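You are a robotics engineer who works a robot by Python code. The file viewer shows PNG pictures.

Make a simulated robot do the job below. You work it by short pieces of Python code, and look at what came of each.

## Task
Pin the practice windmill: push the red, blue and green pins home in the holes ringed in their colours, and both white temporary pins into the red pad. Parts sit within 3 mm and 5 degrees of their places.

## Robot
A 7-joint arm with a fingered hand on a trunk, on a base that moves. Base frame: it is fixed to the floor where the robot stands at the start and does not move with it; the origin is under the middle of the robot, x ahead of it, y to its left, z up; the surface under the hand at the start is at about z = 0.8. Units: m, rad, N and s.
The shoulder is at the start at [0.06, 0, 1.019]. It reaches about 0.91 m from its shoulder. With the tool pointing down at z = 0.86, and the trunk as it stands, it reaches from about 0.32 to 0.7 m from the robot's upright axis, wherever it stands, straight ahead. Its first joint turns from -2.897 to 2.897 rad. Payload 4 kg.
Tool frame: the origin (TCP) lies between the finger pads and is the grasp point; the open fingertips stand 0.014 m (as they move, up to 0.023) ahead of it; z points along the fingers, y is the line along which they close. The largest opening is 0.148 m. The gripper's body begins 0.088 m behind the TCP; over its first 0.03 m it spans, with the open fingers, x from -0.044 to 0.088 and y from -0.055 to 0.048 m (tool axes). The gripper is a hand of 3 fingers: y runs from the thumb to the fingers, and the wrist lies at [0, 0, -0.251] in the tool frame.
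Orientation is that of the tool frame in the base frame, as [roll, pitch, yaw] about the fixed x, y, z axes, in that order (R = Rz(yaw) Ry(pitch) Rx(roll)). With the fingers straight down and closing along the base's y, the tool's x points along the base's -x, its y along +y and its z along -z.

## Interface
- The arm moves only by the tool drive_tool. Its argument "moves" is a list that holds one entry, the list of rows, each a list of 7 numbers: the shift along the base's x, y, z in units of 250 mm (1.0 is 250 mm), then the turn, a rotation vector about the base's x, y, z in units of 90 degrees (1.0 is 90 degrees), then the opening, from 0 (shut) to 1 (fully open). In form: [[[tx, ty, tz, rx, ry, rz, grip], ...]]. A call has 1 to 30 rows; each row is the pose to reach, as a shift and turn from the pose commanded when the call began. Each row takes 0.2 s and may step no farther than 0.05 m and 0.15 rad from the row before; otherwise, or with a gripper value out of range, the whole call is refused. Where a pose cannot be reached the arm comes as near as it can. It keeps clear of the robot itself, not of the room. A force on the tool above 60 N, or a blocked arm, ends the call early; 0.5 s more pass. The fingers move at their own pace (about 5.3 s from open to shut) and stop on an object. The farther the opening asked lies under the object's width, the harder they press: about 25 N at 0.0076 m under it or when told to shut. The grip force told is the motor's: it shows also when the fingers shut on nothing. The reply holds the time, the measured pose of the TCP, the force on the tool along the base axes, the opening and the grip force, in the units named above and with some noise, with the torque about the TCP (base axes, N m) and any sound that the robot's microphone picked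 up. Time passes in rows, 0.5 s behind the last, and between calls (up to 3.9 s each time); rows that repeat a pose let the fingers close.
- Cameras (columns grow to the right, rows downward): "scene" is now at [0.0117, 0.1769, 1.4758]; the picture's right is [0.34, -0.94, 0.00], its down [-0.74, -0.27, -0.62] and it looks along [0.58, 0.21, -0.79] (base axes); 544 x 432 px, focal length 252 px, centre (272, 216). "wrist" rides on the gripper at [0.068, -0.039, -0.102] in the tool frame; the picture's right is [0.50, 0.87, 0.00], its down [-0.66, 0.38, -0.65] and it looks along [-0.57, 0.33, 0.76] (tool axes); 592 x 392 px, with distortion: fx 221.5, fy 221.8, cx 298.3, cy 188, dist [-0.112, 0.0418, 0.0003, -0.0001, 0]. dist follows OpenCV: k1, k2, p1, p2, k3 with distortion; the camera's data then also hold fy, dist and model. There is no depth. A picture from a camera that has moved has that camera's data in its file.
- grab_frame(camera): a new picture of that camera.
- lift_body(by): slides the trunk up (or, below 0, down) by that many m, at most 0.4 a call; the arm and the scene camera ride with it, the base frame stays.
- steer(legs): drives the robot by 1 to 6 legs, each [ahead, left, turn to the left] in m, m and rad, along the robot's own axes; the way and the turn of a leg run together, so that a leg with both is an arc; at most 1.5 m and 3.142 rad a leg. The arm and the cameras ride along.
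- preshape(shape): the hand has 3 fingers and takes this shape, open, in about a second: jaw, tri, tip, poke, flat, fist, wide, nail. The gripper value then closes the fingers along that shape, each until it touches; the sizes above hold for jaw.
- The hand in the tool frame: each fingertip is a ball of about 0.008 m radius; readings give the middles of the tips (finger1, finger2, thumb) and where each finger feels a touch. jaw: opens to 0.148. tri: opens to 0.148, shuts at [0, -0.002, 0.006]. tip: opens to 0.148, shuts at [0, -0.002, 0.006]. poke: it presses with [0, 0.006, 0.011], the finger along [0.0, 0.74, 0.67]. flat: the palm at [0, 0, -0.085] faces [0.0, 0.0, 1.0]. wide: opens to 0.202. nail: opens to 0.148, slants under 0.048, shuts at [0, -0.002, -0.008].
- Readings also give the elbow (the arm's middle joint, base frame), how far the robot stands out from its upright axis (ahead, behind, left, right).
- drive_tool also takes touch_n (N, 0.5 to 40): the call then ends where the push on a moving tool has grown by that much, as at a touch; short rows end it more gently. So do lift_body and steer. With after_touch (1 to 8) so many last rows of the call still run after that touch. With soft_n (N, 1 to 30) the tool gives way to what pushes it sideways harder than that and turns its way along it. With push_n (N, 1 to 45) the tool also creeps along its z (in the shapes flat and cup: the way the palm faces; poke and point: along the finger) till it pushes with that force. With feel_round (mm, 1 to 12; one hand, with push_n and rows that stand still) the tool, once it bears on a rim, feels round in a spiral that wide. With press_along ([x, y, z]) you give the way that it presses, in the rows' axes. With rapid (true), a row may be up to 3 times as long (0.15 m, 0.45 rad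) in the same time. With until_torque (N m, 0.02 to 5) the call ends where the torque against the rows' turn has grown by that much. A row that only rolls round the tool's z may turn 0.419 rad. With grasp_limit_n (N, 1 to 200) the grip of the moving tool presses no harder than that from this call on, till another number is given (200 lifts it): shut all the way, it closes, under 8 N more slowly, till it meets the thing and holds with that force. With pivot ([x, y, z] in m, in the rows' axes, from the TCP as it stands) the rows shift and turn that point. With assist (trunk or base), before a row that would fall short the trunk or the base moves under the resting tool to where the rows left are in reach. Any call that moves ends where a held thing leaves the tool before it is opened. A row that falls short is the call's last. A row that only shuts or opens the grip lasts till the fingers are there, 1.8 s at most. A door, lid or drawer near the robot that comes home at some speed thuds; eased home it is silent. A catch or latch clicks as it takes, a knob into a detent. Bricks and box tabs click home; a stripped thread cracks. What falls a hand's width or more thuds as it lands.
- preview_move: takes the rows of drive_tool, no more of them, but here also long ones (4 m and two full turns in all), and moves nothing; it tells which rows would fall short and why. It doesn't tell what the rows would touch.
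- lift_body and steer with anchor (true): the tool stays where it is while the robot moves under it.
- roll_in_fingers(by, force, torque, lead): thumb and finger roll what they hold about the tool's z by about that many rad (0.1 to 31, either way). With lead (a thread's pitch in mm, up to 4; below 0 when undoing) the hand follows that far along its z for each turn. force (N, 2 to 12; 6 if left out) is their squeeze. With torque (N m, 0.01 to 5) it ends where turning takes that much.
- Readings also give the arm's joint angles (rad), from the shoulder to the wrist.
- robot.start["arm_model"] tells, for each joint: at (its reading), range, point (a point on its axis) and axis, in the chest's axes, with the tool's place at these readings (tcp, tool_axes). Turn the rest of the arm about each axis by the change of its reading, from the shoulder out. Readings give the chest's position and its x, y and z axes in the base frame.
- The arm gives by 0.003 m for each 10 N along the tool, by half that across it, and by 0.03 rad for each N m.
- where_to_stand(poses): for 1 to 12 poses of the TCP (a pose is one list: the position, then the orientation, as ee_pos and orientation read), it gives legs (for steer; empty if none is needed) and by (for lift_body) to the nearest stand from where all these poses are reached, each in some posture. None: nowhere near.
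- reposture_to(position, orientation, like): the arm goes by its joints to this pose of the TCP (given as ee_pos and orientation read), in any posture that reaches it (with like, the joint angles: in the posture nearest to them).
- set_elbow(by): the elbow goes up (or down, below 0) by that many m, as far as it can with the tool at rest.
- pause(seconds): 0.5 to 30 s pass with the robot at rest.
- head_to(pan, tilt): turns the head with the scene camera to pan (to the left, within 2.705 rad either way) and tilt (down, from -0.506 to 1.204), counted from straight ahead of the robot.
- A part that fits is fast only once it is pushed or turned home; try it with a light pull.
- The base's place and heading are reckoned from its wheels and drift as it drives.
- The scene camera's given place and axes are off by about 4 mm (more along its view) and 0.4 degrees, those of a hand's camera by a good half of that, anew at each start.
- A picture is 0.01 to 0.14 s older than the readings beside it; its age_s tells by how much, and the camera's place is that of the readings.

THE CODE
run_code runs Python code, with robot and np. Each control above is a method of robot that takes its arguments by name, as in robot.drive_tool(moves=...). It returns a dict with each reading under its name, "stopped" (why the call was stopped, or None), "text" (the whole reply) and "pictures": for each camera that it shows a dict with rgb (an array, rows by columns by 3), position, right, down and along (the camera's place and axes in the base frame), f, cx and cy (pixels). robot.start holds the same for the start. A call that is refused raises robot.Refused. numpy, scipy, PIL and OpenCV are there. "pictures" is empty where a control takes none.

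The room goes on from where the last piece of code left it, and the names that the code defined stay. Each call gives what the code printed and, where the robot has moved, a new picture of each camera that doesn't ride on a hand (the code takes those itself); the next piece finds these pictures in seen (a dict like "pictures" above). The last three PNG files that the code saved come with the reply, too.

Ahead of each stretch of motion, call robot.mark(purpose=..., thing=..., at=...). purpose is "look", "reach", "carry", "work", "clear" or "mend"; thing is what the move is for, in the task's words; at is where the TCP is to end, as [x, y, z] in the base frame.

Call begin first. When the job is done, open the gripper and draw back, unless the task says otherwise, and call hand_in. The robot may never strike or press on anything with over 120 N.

Request:
begin()

```text
The code runs in /workdir/runs/start0.
clock: 0.0
ee_pos: [0.4118, 0.0877, 1.0551]
orientation: [-3.141, -0.002, 3.141]
contact_force: [-1.3, -0.2, 0.4]
torque: [0.01, 0.0, 0.01]
opening: 0.1479
gripper_force: 0.1
shape: jaw
fingertips: [[0.071, 0.0408, 0.006], [-0.0713, 0.0404, 0.0049], [0.001, -0.0824, 0.0062]]
joint angles: [-0.347, 0.014, -0.103, 1.82, 0.002, 1.309, -1.328]
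elbow: [0.1014, 0.0099, 1.3547]
trunk travel left (down, up): [-0.454, 0.136]
robot x, y, heading: [-0.001, -0.0014, 0.0]
stands out: [0.495, 0.285, 0.342, 0.261]
chest position: [-0.0013, 0.0004, 1.0199]
chest axes: [[1.0, 0.0, 0.0], [0.0, 1.0, -0.0001], [0.0, 0.0001, 1.0]]
head pan, tilt: [0.347, 0.902]
at 0 s; pictures: scene
```

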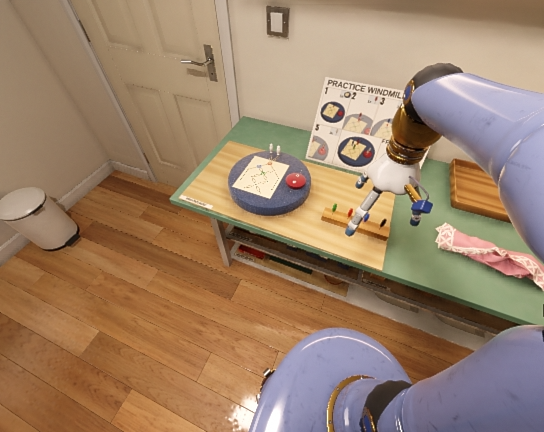

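```python
from PIL import Image
import cv2
print(robot.start.keys())
print(robot.start['arm_model'])
s=robot.grab_frame(camera='scene'); w=robot.grab_frame(camera='wrist')
print(s['text']); print(w['text'])
S=s['pictures']['scene']; W=w['pictures']['wrist']
print({k:v for k,v in S.items() if k!='rgb'}); print({k:v for k,v in W.items() if k!='rgb'})
def crop(P,x0,y0,x1,y1,k,name):
    im=P['rgb'] if isinstance(P,dict) else P
    im=np.asarray(im).astype(np.uint8)
    Image.fromarray(im[y0:y1,x0:x1]).resize(((x1-x0)*k,(y1-y0)*k),Image.LANCZOS).save(name)
crop(S,200,60,440,260,5,'a.png')
crop(W,0,0,592,392,2,'b.png')
```

```text
dict_keys(['stopped', 'text', 'clock', 'ee_pos', 'orientation', 'contact_force', 'torque', 'opening', 'gripper_force', 'shape', 'fingertips', 'joint angles', 'elbow', 'trunk travel left (down, up)', 'robot x, y, heading', 'stands out', 'chest position', 'chest axes', 'head pan, tilt', 'pictures', 'arm_model'])
{'at': [-0.34645, 0.01379, -0.1028, 1.81951, 0.00157, 1.3083, -1.32767], 'range': [[-2.86234, 2.86234], [-1.46608, 2.05949], [-2.56563, 2.56563], [0.03491, 2.56563], [-2.86234, 2.86234], [-2.00713, 2.00713], [-3.00197, 3.00197]], 'point': [[0.06, -0.0001, -0.1617], [0.06, -0.0001, 0.0002], [0.0613, 0.0004, 0.1012], [0.0997, 0.0103, 0.3363], [0.2059, 0.0367, 0.3447], [0.4121, 0.0878, 0.2877], [0.4121, 0.0878, 0.2177]], 'axis': [[0.0, 0.0001, -1.0], [-0.3396, 0.9406, 0.0001], [0.0129, 0.0046, 0.9999], [-0.2412, 0.9705, -0.0013], [0.9373, 0.2326, -0.2594], [-0.2408, 0.9706, 0.0002], [0.0001, 0.0002, -1.0]], 'slides': [False, False, False, False, False, False, False], 'tcp': [0.4121, 0.0879, 0.037], 'tool_axes': [[-1.0, 0.0, -0.0001], [0.0, 1.0, 0.0002], [0.0001, 0.0002, -1.0]]}
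taken
taken
{'position': array([0.0117, 0.1769, 1.4758]), 'right': array([ 3.398e-01, -9.405e-01,  1.000e-04]), 'down': array([-0.7385, -0.2669, -0.6191]), 'along': array([ 0.5823,  0.2103, -0.7853]), 'f': 251.9, 'cx': 272.0, 'cy': 216.0, 'age_s': 0.022}
{'position': array([0.3432, 0.0476, 1.158 ]), 'right': array([-5.008e-01,  8.655e-01, -4.000e-04]), 'down': array([0.6543, 0.3789, 0.6545]), 'along': array([ 0.5666,  0.3275, -0.756 ]), 'f': 221.5, 'cx': 298.3, 'cy': 188.0, 'fy': 221.8, 'dist': array([-1.12e-01,  4.18e-02,  3.00e-04, -1.00e-04,  0.00e+00]), 'model': 'radial', 'age_s': 0.022}
at 0 s; pictures: a.png, b.png
```

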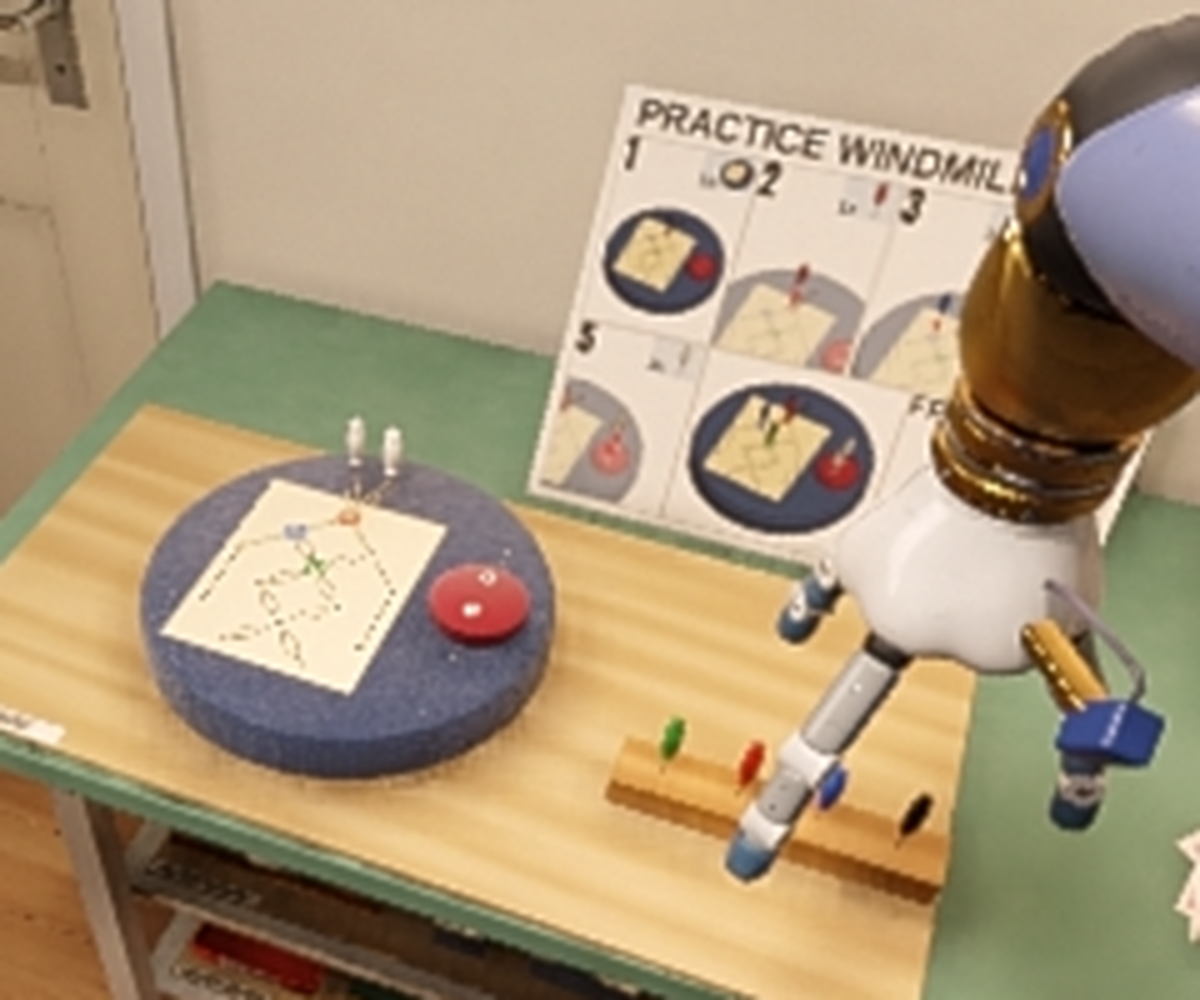

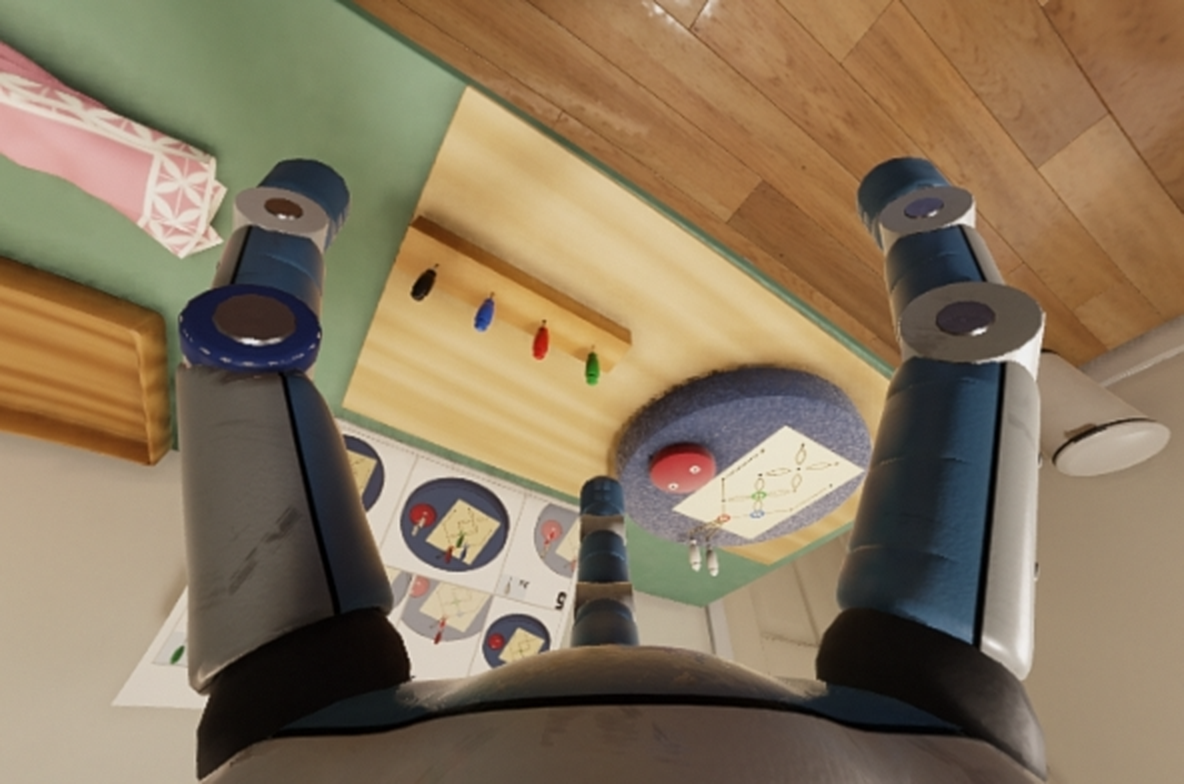

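```python
def avg(cam,n=8):
    L=[robot.grab_frame(camera=cam)['pictures'][cam] for _ in range(n)]
    P=dict(L[-1]); P['rgb']=np.mean([np.asarray(l['rgb'],float) for l in L],0)
    for k in ['position','right','down','along']:
        P[k]=np.mean([l[k] for l in L],0)
    return P
def crop(P,x0,y0,x1,y1,k,name,rot=False,grid=False):
    im=P['rgb'] if isinstance(P,dict) else P
    im=np.asarray(im,np.float32)[y0:y1,x0:x1]
    im=cv2.resize(im,None,fx=k,fy=k,interpolation=cv2.INTER_CUBIC)
    im=np.clip(im,0,255).astype(np.uint8)
    if rot: im=im[::-1,::-1]
    Image.fromarray(im).save(name)
S0=avg('scene',12); W0=avg('wrist',12)
print(robot.grab_frame(camera='scene').keys())
crop(S0,300,70,430,180,9,'a.png')
crop(S0,220,135,320,220,12,'b.png')
crop(W0,190,110,450,340,5,'c.png',rot=True)
```

```text
dict_keys(['stopped', 'text', 'taken', 'pictures'])
at 0 s; pictures: a.png, b.png, c.png
```

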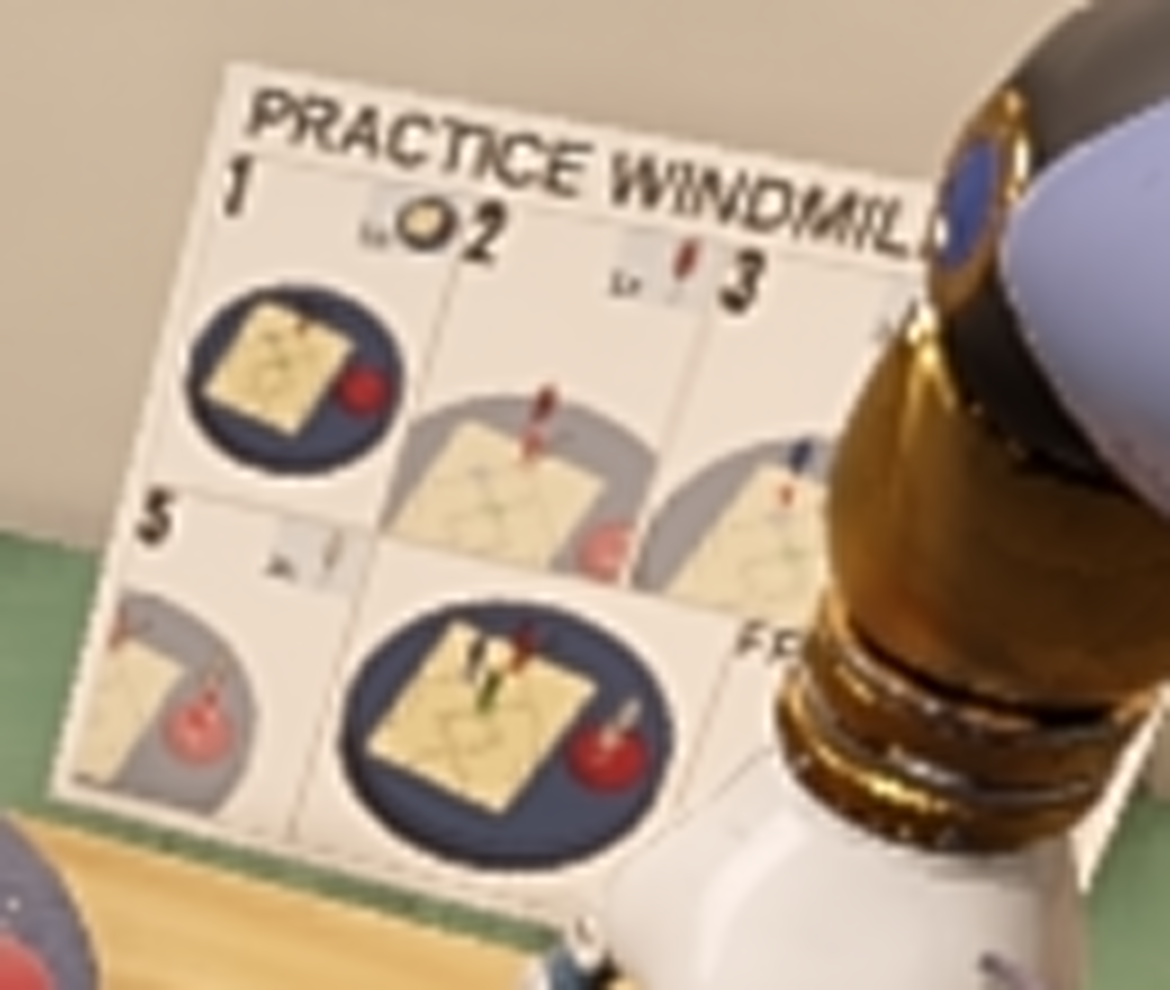

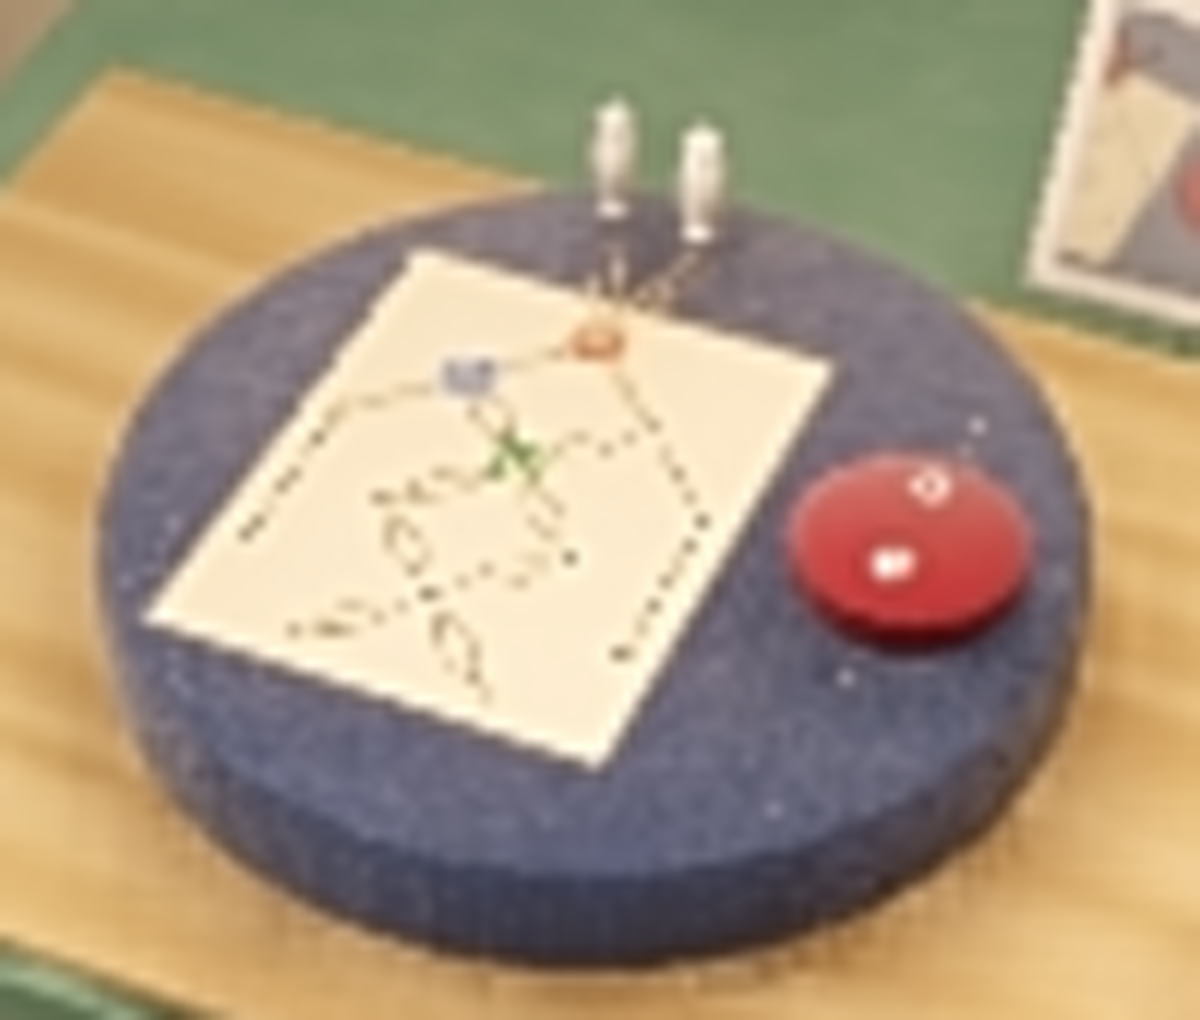

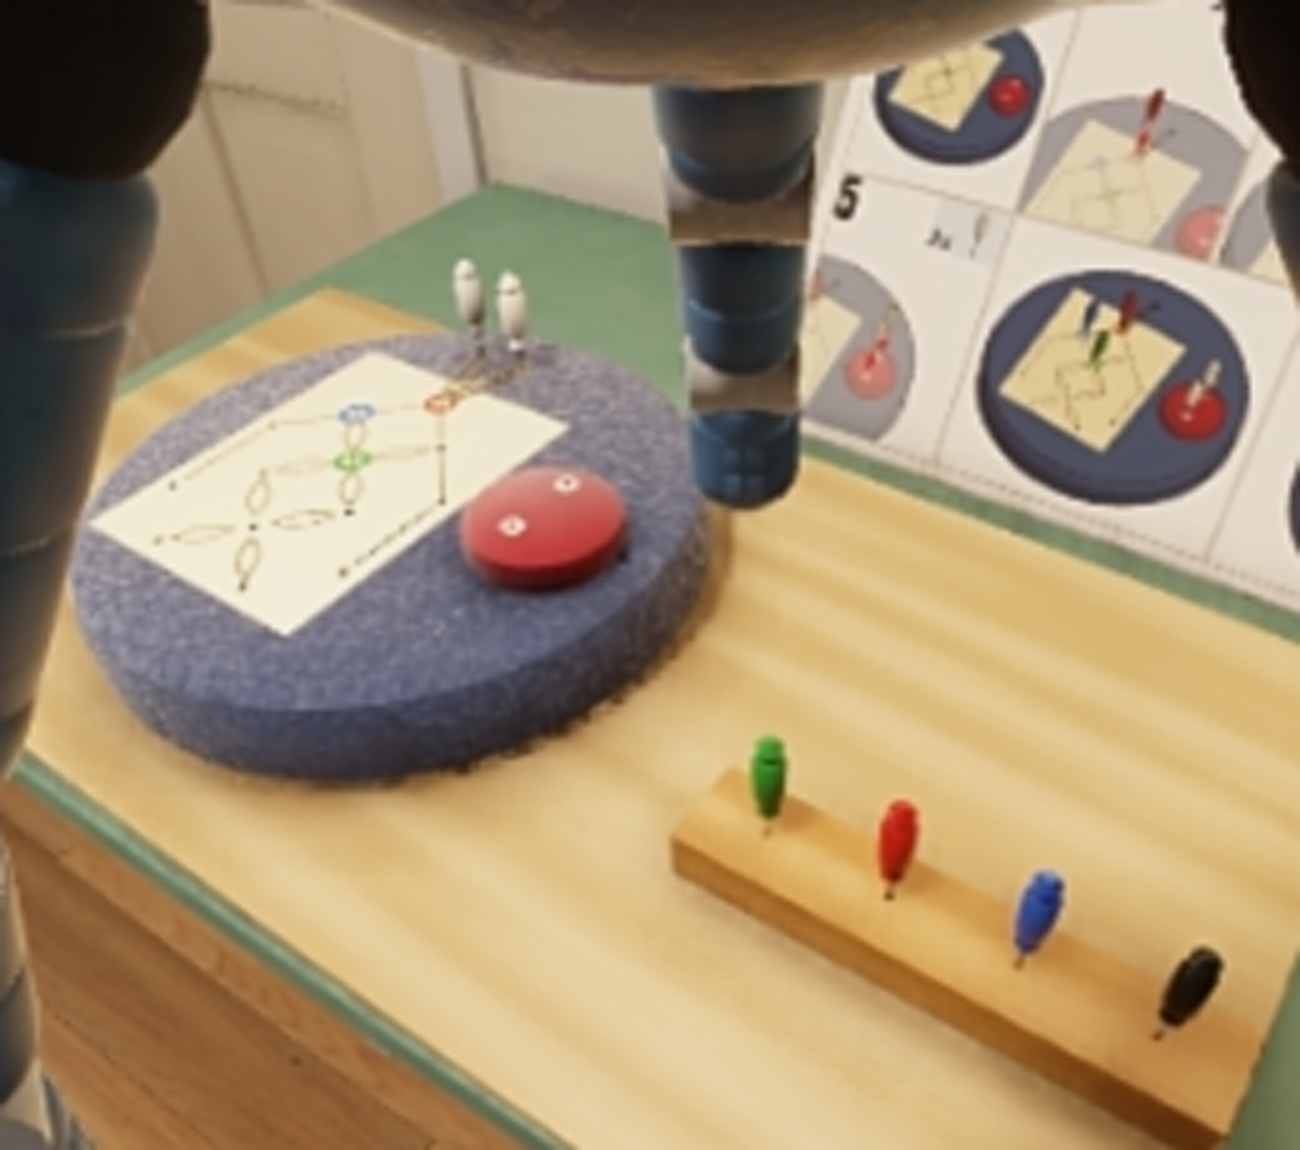

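```python
np.set_printoptions(precision=4,suppress=True,linewidth=150)
def Rcam(P):
    R=np.array([P['right'],P['down'],P['along']],float).T
    u,_,vt=np.linalg.svd(R); return u@vt
def ray(P,u,v):
    if 'dist' in P:
        K=np.array([[P['f'],0,P['cx']],[0,P['fy'],P['cy']],[0,0,1]])
        x,y=cv2.undistortPointsIter(np.array([[[u,v]]],float),K,np.array(P['dist']),None,None,(3,50,1e-10))[0,0]
    else: x,y=(u-P['cx'])/P['f'],(v-P['cy'])/P['f']
    d=Rcam(P)@np.array([x,y,1]); return np.array(P['position'],float),d/np.linalg.norm(d)
def proj(P,X):
    X=np.atleast_2d(X); c=(X-P['position'])@Rcam(P); x,y=c[:,0]/c[:,2],c[:,1]/c[:,2]
    if 'dist' in P:
        k1,k2,p1,p2,k3=P['dist']; r=x*x+y*y; g=1+k1*r+k2*r*r
        x,y=x*g+2*p1*x*y+p2*(r+2*x*x),y*g+p1*(r+2*y*y)+2*p2*x*y
    return np.squeeze(np.c_[P['cx']+P['f']*x,P['cy']+P.get('fy',P['f'])*y])
def tri(obs):
    A=np.zeros((3,3));b=np.zeros(3);rs=[]
    for P,(u,v) in obs:
        o,d=ray(P,u,v);M=np.eye(3)-np.outer(d,d);A+=M;b+=M@o;rs.append((o,M))
    X=np.linalg.solve(A,b);return X,np.array([np.linalg.norm(M@(X-o)) for o,M in rs])
def onz(P,uv,z):
    o,d=ray(P,*uv);return o+d*(z-o[2])/d[2]
sb=lambda X,Y:(220+X/12,135+Y/12)
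sa=lambda X,Y:(200+X/5,60+Y/5)
wc=lambda X,Y:(450-X/5,340-Y/5)
pts={'ringR':(sb(598,342),wc(439,405)),'ringB':(sb(468,376),wc(356,413)),'ringG':(sb(514,457),wc(352,461)),
'pad1':(sb(930,486),wc(567,484)),'pad2':(sb(891,563),wc(512,525)),
'w1top':(sb(615,103),wc(465,262)),'w2top':(sb(704,128),wc(510,274)),
'w1bot':(sb(611,210),wc(476,325)),'w2bot':(sb(697,236),wc(516,345)),
'c1':(sb(418,250),wc(373,352)),'c2':(sb(835,365),wc(569,426)),'c3':(sb(600,770),wc(288,634)),'c4':(sb(143,617),wc(89,522)),
'G':(sa(672,738),wc(769,778)),'R':(sa(751,764),wc(898,841)),'K':(sa(916,815),wc(1191,987)),
'Gh':(sa(663,772),wc(767,832)),'Kh':(sa(897,845),wc(1157,1036)),'boardc':(sb(113,68),wc(329,289))}
for k,(a,b) in pts.items(): print(k,*tri([(S0,a),(W0,b)]))
```

```text
ringR [0.6888 0.4308 0.8657] [0.003 0.003]
ringB [0.6621 0.4627 0.8656] [0.0022 0.0022]
ringG [0.6325 0.4365 0.8646] [0.0033 0.0033]
pad1 [0.6415 0.3125 0.8862] [0.0017 0.0017]
pad2 [0.6061 0.3134 0.8879] [0.0018 0.0018]
w1top [0.7375 0.4431 0.9169] [0.0028 0.0028]
w2top [0.7366 0.414  0.9166] [0.002 0.002]
w1bot [0.7344 0.4424 0.8823] [0.0005 0.0005]
w2bot [0.7317 0.4135 0.8807] [0.0015 0.0015]
c1 [0.7132 0.5003 0.8646] [0.0025 0.0025]
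c2 [0.7017 0.3589 0.8678] [0.0026 0.0026]
c3 [0.5272 0.37   0.865 ] [0.0007 0.0007]
c4 [0.5368 0.5116 0.8643] [0.002 0.002]
G [0.5547 0.1655 0.8722] [0.002 0.002]
R [0.5511 0.1158 0.8727] [0.0012 0.0012]
K [0.543  0.0176 0.8759] [0.001 0.001]
Gh [0.5526 0.1651 0.8427] [0.0008 0.0008]
Kh [0.5405 0.0191 0.8478] [0.001 0.001]
boardc [0.8295 0.6711 0.8133] [0.0034 0.0034]
at 0 s; pictures: none, as the robot has not moved
```

```python
for uv in [(170,199),(400,274),(543,321),(243,117)]: print(uv,onz(S0,uv,0.8))
print('leg',onz(S0,(226,266),0.0),'shelf',onz(S0,(345,291),0.15))
print([robot.grab_frame(camera='wrist')['pictures']['wrist']['position'] for i in range(3)])
o=[np.pi,0,np.pi]
poses=[[0.547,0.067,0.875]+o,[0.553,0.165,0.875]+o,[0.735,0.443,0.90]+o,[0.735,0.443,0.99]+o,[0.662,0.463,0.98]+o,[0.606,0.313,0.9]+o,[0.547,0.067,0.99]+o]
print(robot.where_to_stand(poses=poses)['text'])
crop(S0,150,170,544,432,3,'a.png')
crop(S0,170,185,230,220,16,'b.png')
```

```text
(170, 199) [0.4612 0.7305 0.8   ]
(400, 274) [ 0.4378 -0.0628  0.8   ]
(543, 321) [ 0.4263 -0.4144  0.8   ]
(243, 117) [1.0509 0.7049 0.8   ]
leg [0.6189 0.7116 0.    ] shelf [ 0.6419 -0.0169  0.15  ]
[array([0.3432, 0.0476, 1.158 ]), array([0.3432, 0.0476, 1.158 ]), array([0.3432, 0.0476, 1.158 ])]
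legs: [[0.225, 0.225, 0.0]]
by: 0.1
at 0 s; pictures: scene, a.png, b.png
```

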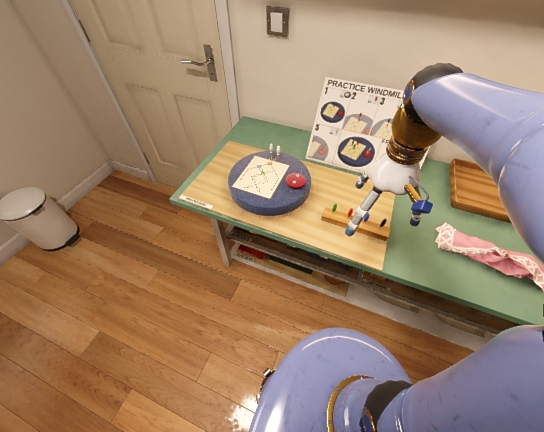

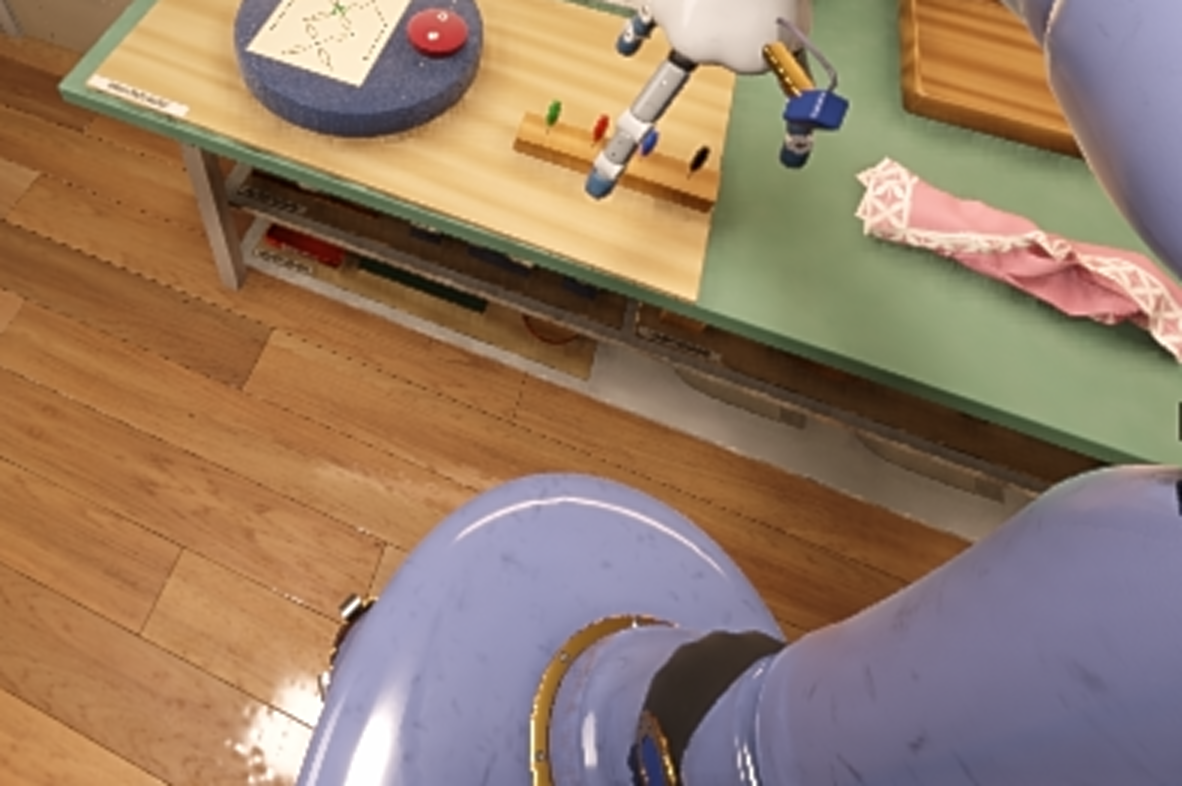

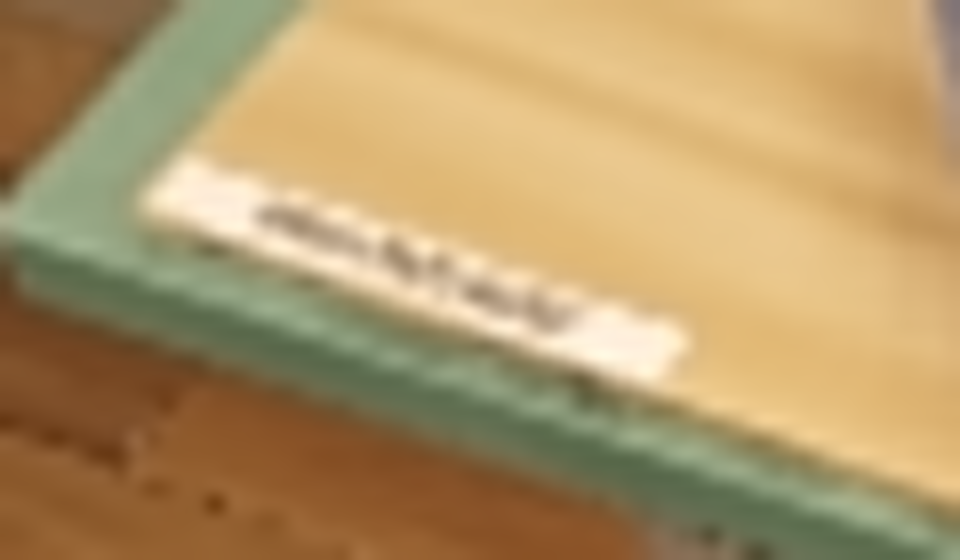

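```python
robot.mark(purpose='reach',thing='red pin (stand within reach of rack and pillow)',at=[0.412,0.088,1.056])
r=robot.steer(legs=[[0.13,0.32,0.0]],anchor=True)
print(r['text'])
robot.mark(purpose='look',thing='practice windmill and pins',at=[0.412,0.088,1.056])
r=robot.head_to(pan=-0.35,tilt=0.9)
print(r['text'])
S1=avg('scene',12); W1=avg('wrist',12)
print({k:v for k,v in S1.items() if k!='rgb'}); print({k:v for k,v in W1.items() if k!='rgb'})
crop(S1,160,50,460,290,4,'a.png')
crop(W1,190,110,450,340,5,'c.png',rot=True)
```

```text
clock: 7.5
ee_pos: [0.4143, 0.0928, 1.0557]
orientation: [-3.141, -0.002, 3.141]
contact_force: [0.2, 0.6, 0.3]
torque: [-0.01, 0.0, -0.01]
opening: 0.1479
gripper_force: 0.0
shape: jaw
fingertips: [[0.071, 0.0408, 0.006], [-0.0713, 0.0404, 0.0049], [0.001, -0.0824, 0.0062]]
joint angles: [0.023, -0.147, -0.705, 1.95, -0.098, 1.306, -2.267]
elbow: [0.1687, 0.3009, 1.3564]
trunk travel left (down, up): [-0.454, 0.136]
robot x, y, heading: [0.1312, 0.3285, 0.001]
stands out: [0.365, 0.339, 0.341, 0.327]
chest position: [0.1339, 0.3251, 1.0189]
chest axes: [[1.0, 0.0001, 0.0002], [-0.0001, 1.0, 0.0002], [-0.0002, -0.0002, 1.0]]
head pan, tilt: [0.347, 0.902]
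clock: 8.9
ee_pos: [0.4146, 0.0931, 1.0557]
orientation: [-3.141, -0.002, 3.141]
contact_force: [0.0, 0.5, 0.7]
torque: [0.01, 0.02, 0.01]
opening: 0.1479
gripper_force: 0.0
shape: jaw
fingertips: [[0.071, 0.0408, 0.006], [-0.0713, 0.0404, 0.0049], [0.001, -0.0824, 0.0062]]
joint angles: [0.023, -0.147, -0.705, 1.95, -0.098, 1.306, -2.267]
elbow: [0.1687, 0.3009, 1.3564]
trunk travel left (down, up): [-0.454, 0.136]
robot x, y, heading: [0.1312, 0.3285, 0.001]
stands out: [0.365, 0.339, 0.327, 0.327]
chest position: [0.134, 0.3252, 1.0189]
chest axes: [[1.0, 0.0001, 0.0], [-0.0001, 1.0, 0.0], [0.0, 0.0, 1.0]]
head pan, tilt: [-0.351, 0.901]
{'position': array([0.1444, 0.449 , 1.476 ]), 'right': array([-0.3441, -0.9389,  0.    ]), 'down': array([-0.7358,  0.2697, -0.6212]), 'along': array([ 0.5832, -0.2138, -0.7837]), 'f': 251.9, 'cx': 272.0, 'cy': 216.0, 'age_s': 0.039}
{'position': array([0.3449, 0.0529, 1.158 ]), 'right': array([-0.4991,  0.8665, -0.0008]), 'down': array([0.6555, 0.3782, 0.6537]), 'along': array([ 0.5669,  0.3257, -0.7567]), 'f': 221.5, 'cx': 298.3, 'cy': 188.0, 'fy': 221.8, 'dist': array([-0.112 ,  0.0418,  0.0003, -0.0001,  0.    ]), 'model': 'radial', 'age_s': 0.039}
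at 9 s; pictures: scene, a.png, c.png
```

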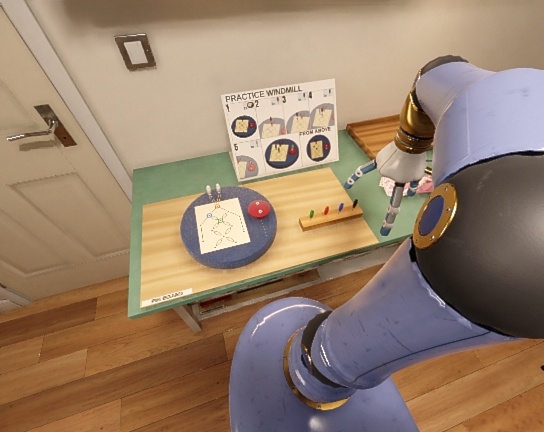

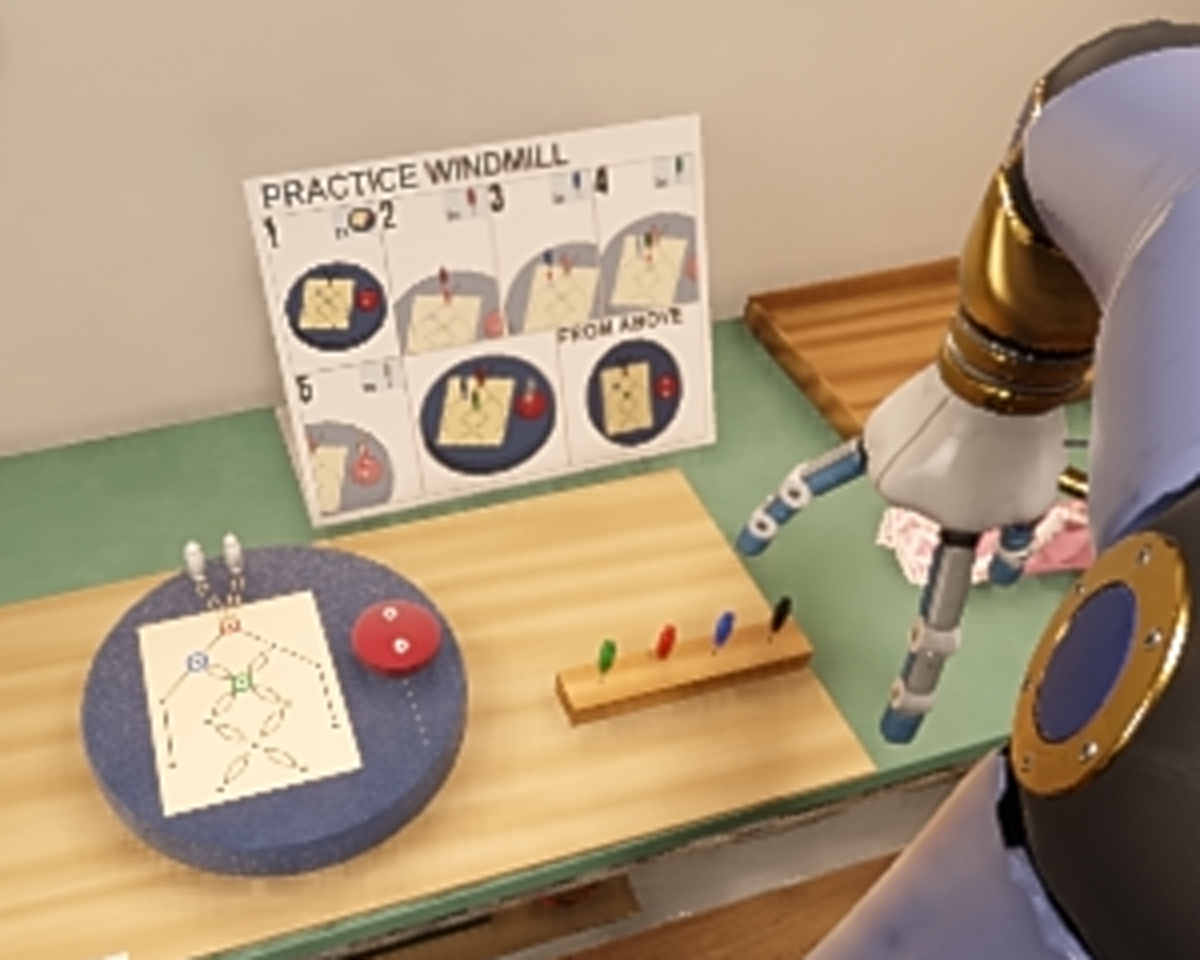

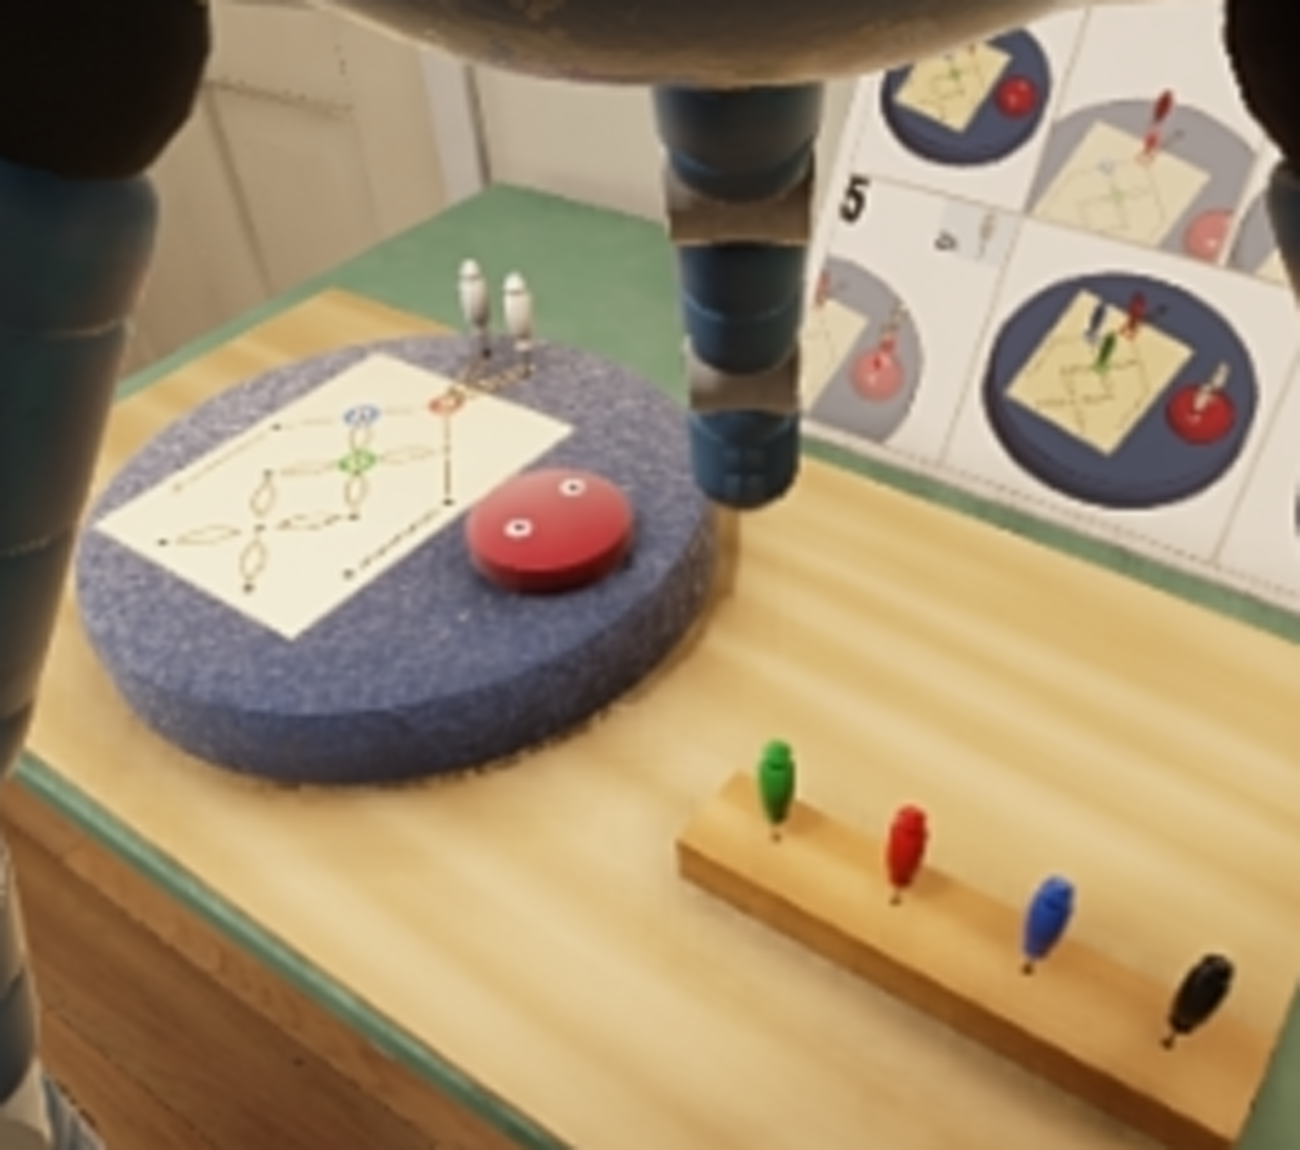

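```python
from scipy.spatial.transform import Rotation as Rot
sa=lambda X,Y:(160+X/4,50+Y/4)
pts={'ringR':(sa(230,625),wc(444,405)),'ringB':(sa(197,661),wc(361,414)),'ringG':(sa(240,682),wc(357,462)),
'pad1':(sa(390,613),wc(573,487)),'pad2':(sa(401,645),wc(517,527)),
'w1top':(sa(191,541),wc(470,262)),'w2top':(sa(230,534),wc(515,274)),
'G':(sa(607,655),wc(777,783)),'R':(sa(666,642),wc(907,847)),'B':(sa(724,628),wc(1049,918)),'K':(sa(781,614),wc(1202,994))}
for k,(a,b) in pts.items(): print(k,*tri([(S1,a),(W1,b)]))
print(r['ee_pos'],r['orientation'],r['joint angles'])
last=r; LOG=[]
def brief(r):
    print({k:r.get(k) for k in ['stopped','clock','ee_pos','orientation','contact_force','torque','opening','gripper_force']})
    print('  tips',r.get('fingertips'),{k:v for k,v in r.items() if k not in robot.start})
def drive(rows,**kw):
    global last
    m=[[float(p[0]/.25),float(p[1]/.25),float(p[2]/.25),float(p[3]/(np.pi/2)),float(p[4]/(np.pi/2)),float(p[5]/(np.pi/2)),float(np.clip(p[6]/.148,0,1))] for p in rows]
    last=robot.drive_tool(moves=[m],**kw); LOG.append(last); brief(last); return last
def line(d,yaw=0,g=0.04,n=5,ease=True,g0=None,rv=None):
    t=np.arange(1,n+1)/n; s=t*t*(3-2*t) if ease else t
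    rv=np.array([0,0,np.radians(yaw)]) if rv is None else np.array(rv)
    return [list(np.array(d)*a)+list(rv*a)+[g if g0 is None else g0+(g-g0)*b] for a,b in zip(s,t)]
V={}
def snap(name,n=8):
    P=avg('wrist',n); P['r']={k:v for k,v in last.items() if k!='pictures'}; V[name]=P; return P
W1['r']=dict(r); V['w1']=W1
tgt=np.array([0.551,0.116,0.95])
robot.mark(purpose='reach',thing='red pin',at=[0.551,0.116,0.88])
drive(line(tgt-np.array(last['ee_pos']),yaw=30,g=0.04,n=17))
P=snap('r_above'); print(P['position'],P['along'])
crop(P,0,0,592,392,2,'a.png')
S2=avg('scene',8); crop(S2,250,100,400,240,7,'b.png')
```

```text
ringR [0.6924 0.4325 0.8649] [0.003 0.003]
ringB [0.6658 0.4644 0.8648] [0.0026 0.0026]
ringG [0.6351 0.4376 0.8635] [0.0027 0.0027]
pad1 [0.644  0.3136 0.8855] [0.0023 0.0023]
pad2 [0.6095 0.3159 0.8867] [0.0023 0.0023]
w1top [0.7405 0.444  0.9171] [0.0032 0.0032]
w2top [0.738  0.4136 0.9178] [0.0025 0.0025]
G [0.5576 0.1665 0.8709] [0.0027 0.0027]
R [0.5549 0.117  0.87  ] [0.002 0.002]
B [0.5524 0.067  0.8695] [0.002 0.002]
K [0.5495 0.0171 0.8698] [0.0019 0.0019]
[0.4146, 0.0931, 1.0557] [-3.141, -0.002, 3.141] [0.023, -0.147, -0.705, 1.95, -0.098, 1.306, -2.267]
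{'stopped': None, 'clock': 12.6, 'ee_pos': [0.5519, 0.1143, 0.9508], 'orientation': [3.138, -0.003, -2.618], 'contact_force': [-0.3, 0.6, -0.7], 'torque': [-0.01, -0.02, -0.02], 'opening': 0.0396, 'gripper_force': 0.0}
  tips [[0.024, 0.0138, 0.0062], [-0.0239, 0.0139, 0.0058], [-0.0004, -0.0281, 0.0055]] {"joints allow a turn about the tool's z of": [6.283, -0.175]}
[0.5112 0.0455 1.0514] [ 0.3241  0.5669 -0.7573]
at 13 s; pictures: scene, a.png, b.png
```

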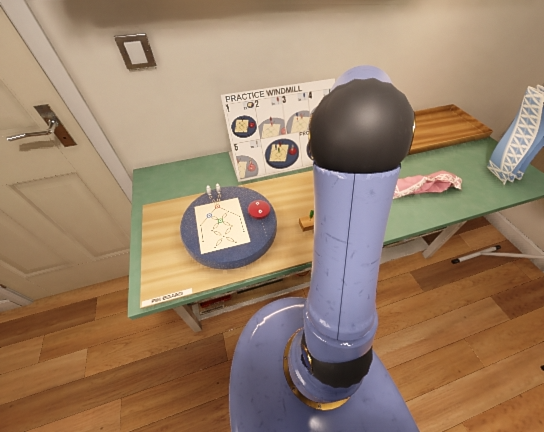

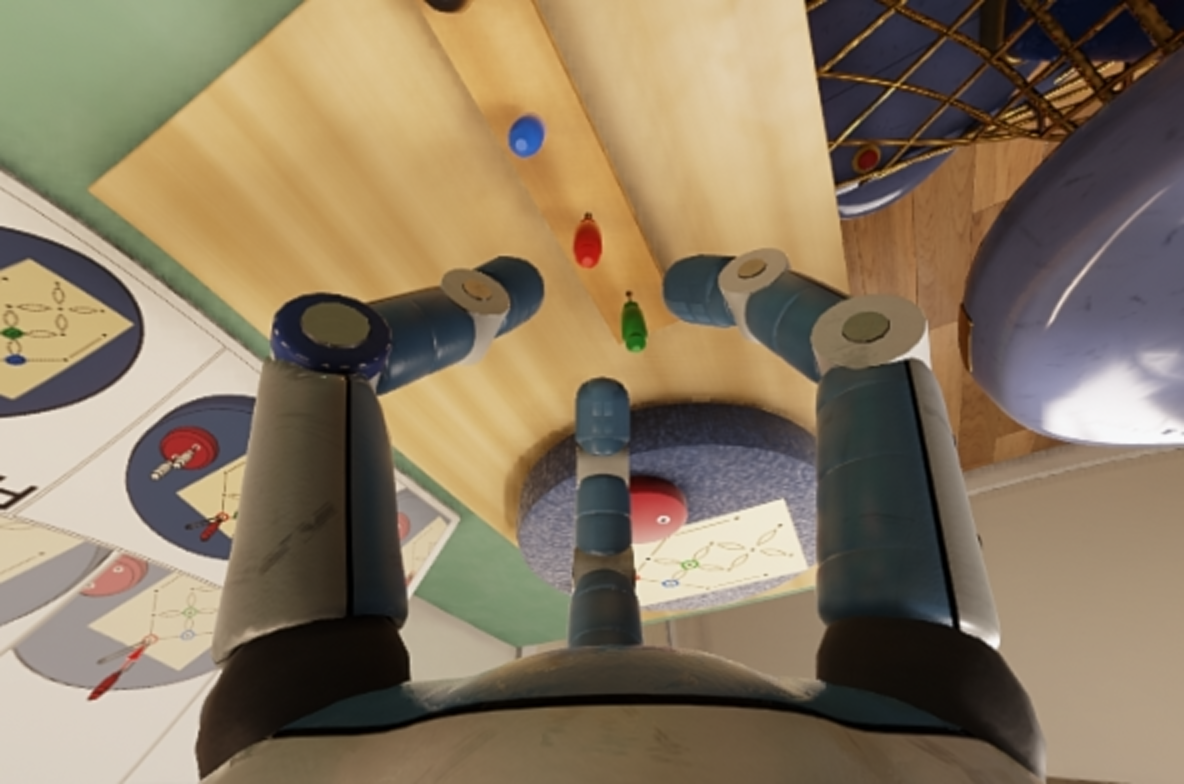

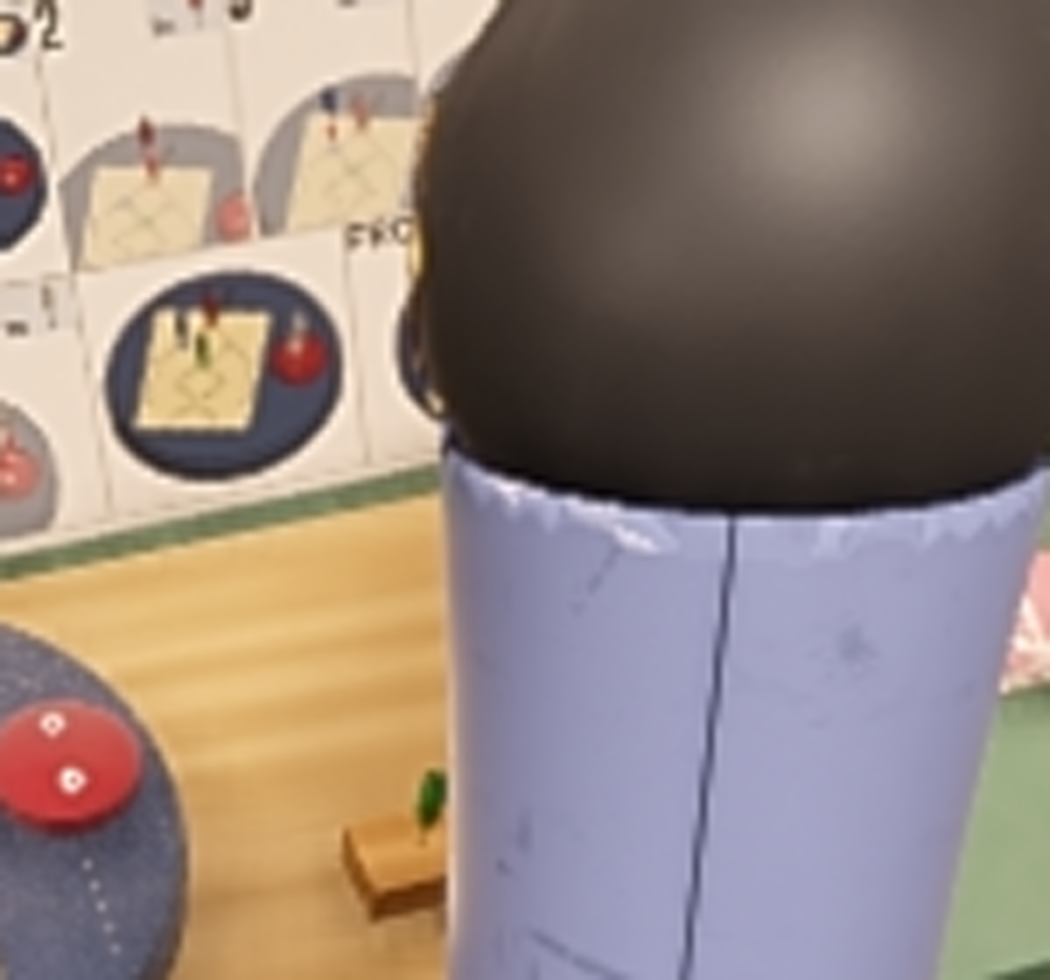

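```python
print(last['text'])
crop(P,245,45,345,185,8,'a.png')
crop(P,310,230,420,315,10,'b.png')
crop(W1,195,120,315,200,10,'c.png')
```

```text
clock: 12.6
ee_pos: [0.5519, 0.1143, 0.9508]
orientation: [3.138, -0.003, -2.618]
contact_force: [-0.3, 0.6, -0.7]
torque: [-0.01, -0.02, -0.02]
opening: 0.0396
gripper_force: 0.0
shape: jaw
fingertips: [[0.024, 0.0138, 0.0062], [-0.0239, 0.0139, 0.0058], [-0.0004, -0.0281, 0.0055]]
joint angles: [0.03, 0.295, -0.593, 1.857, 0.188, 1.049, -2.791]
elbow: [0.3222, 0.301, 1.3313]
joints allow a turn about the tool's z of: [6.283, -0.175]
trunk travel left (down, up): [-0.454, 0.136]
robot x, y, heading: [0.1312, 0.3285, 0.001]
stands out: [0.474, 0.339, 0.327, 0.327]
chest position: [0.1342, 0.3252, 1.0189]
chest axes: [[1.0, 0.0001, -0.0001], [-0.0001, 1.0, 0.0], [0.0001, 0.0, 1.0]]
head pan, tilt: [-0.351, 0.901]
at 13 s; pictures: a.png, b.png, c.png
```

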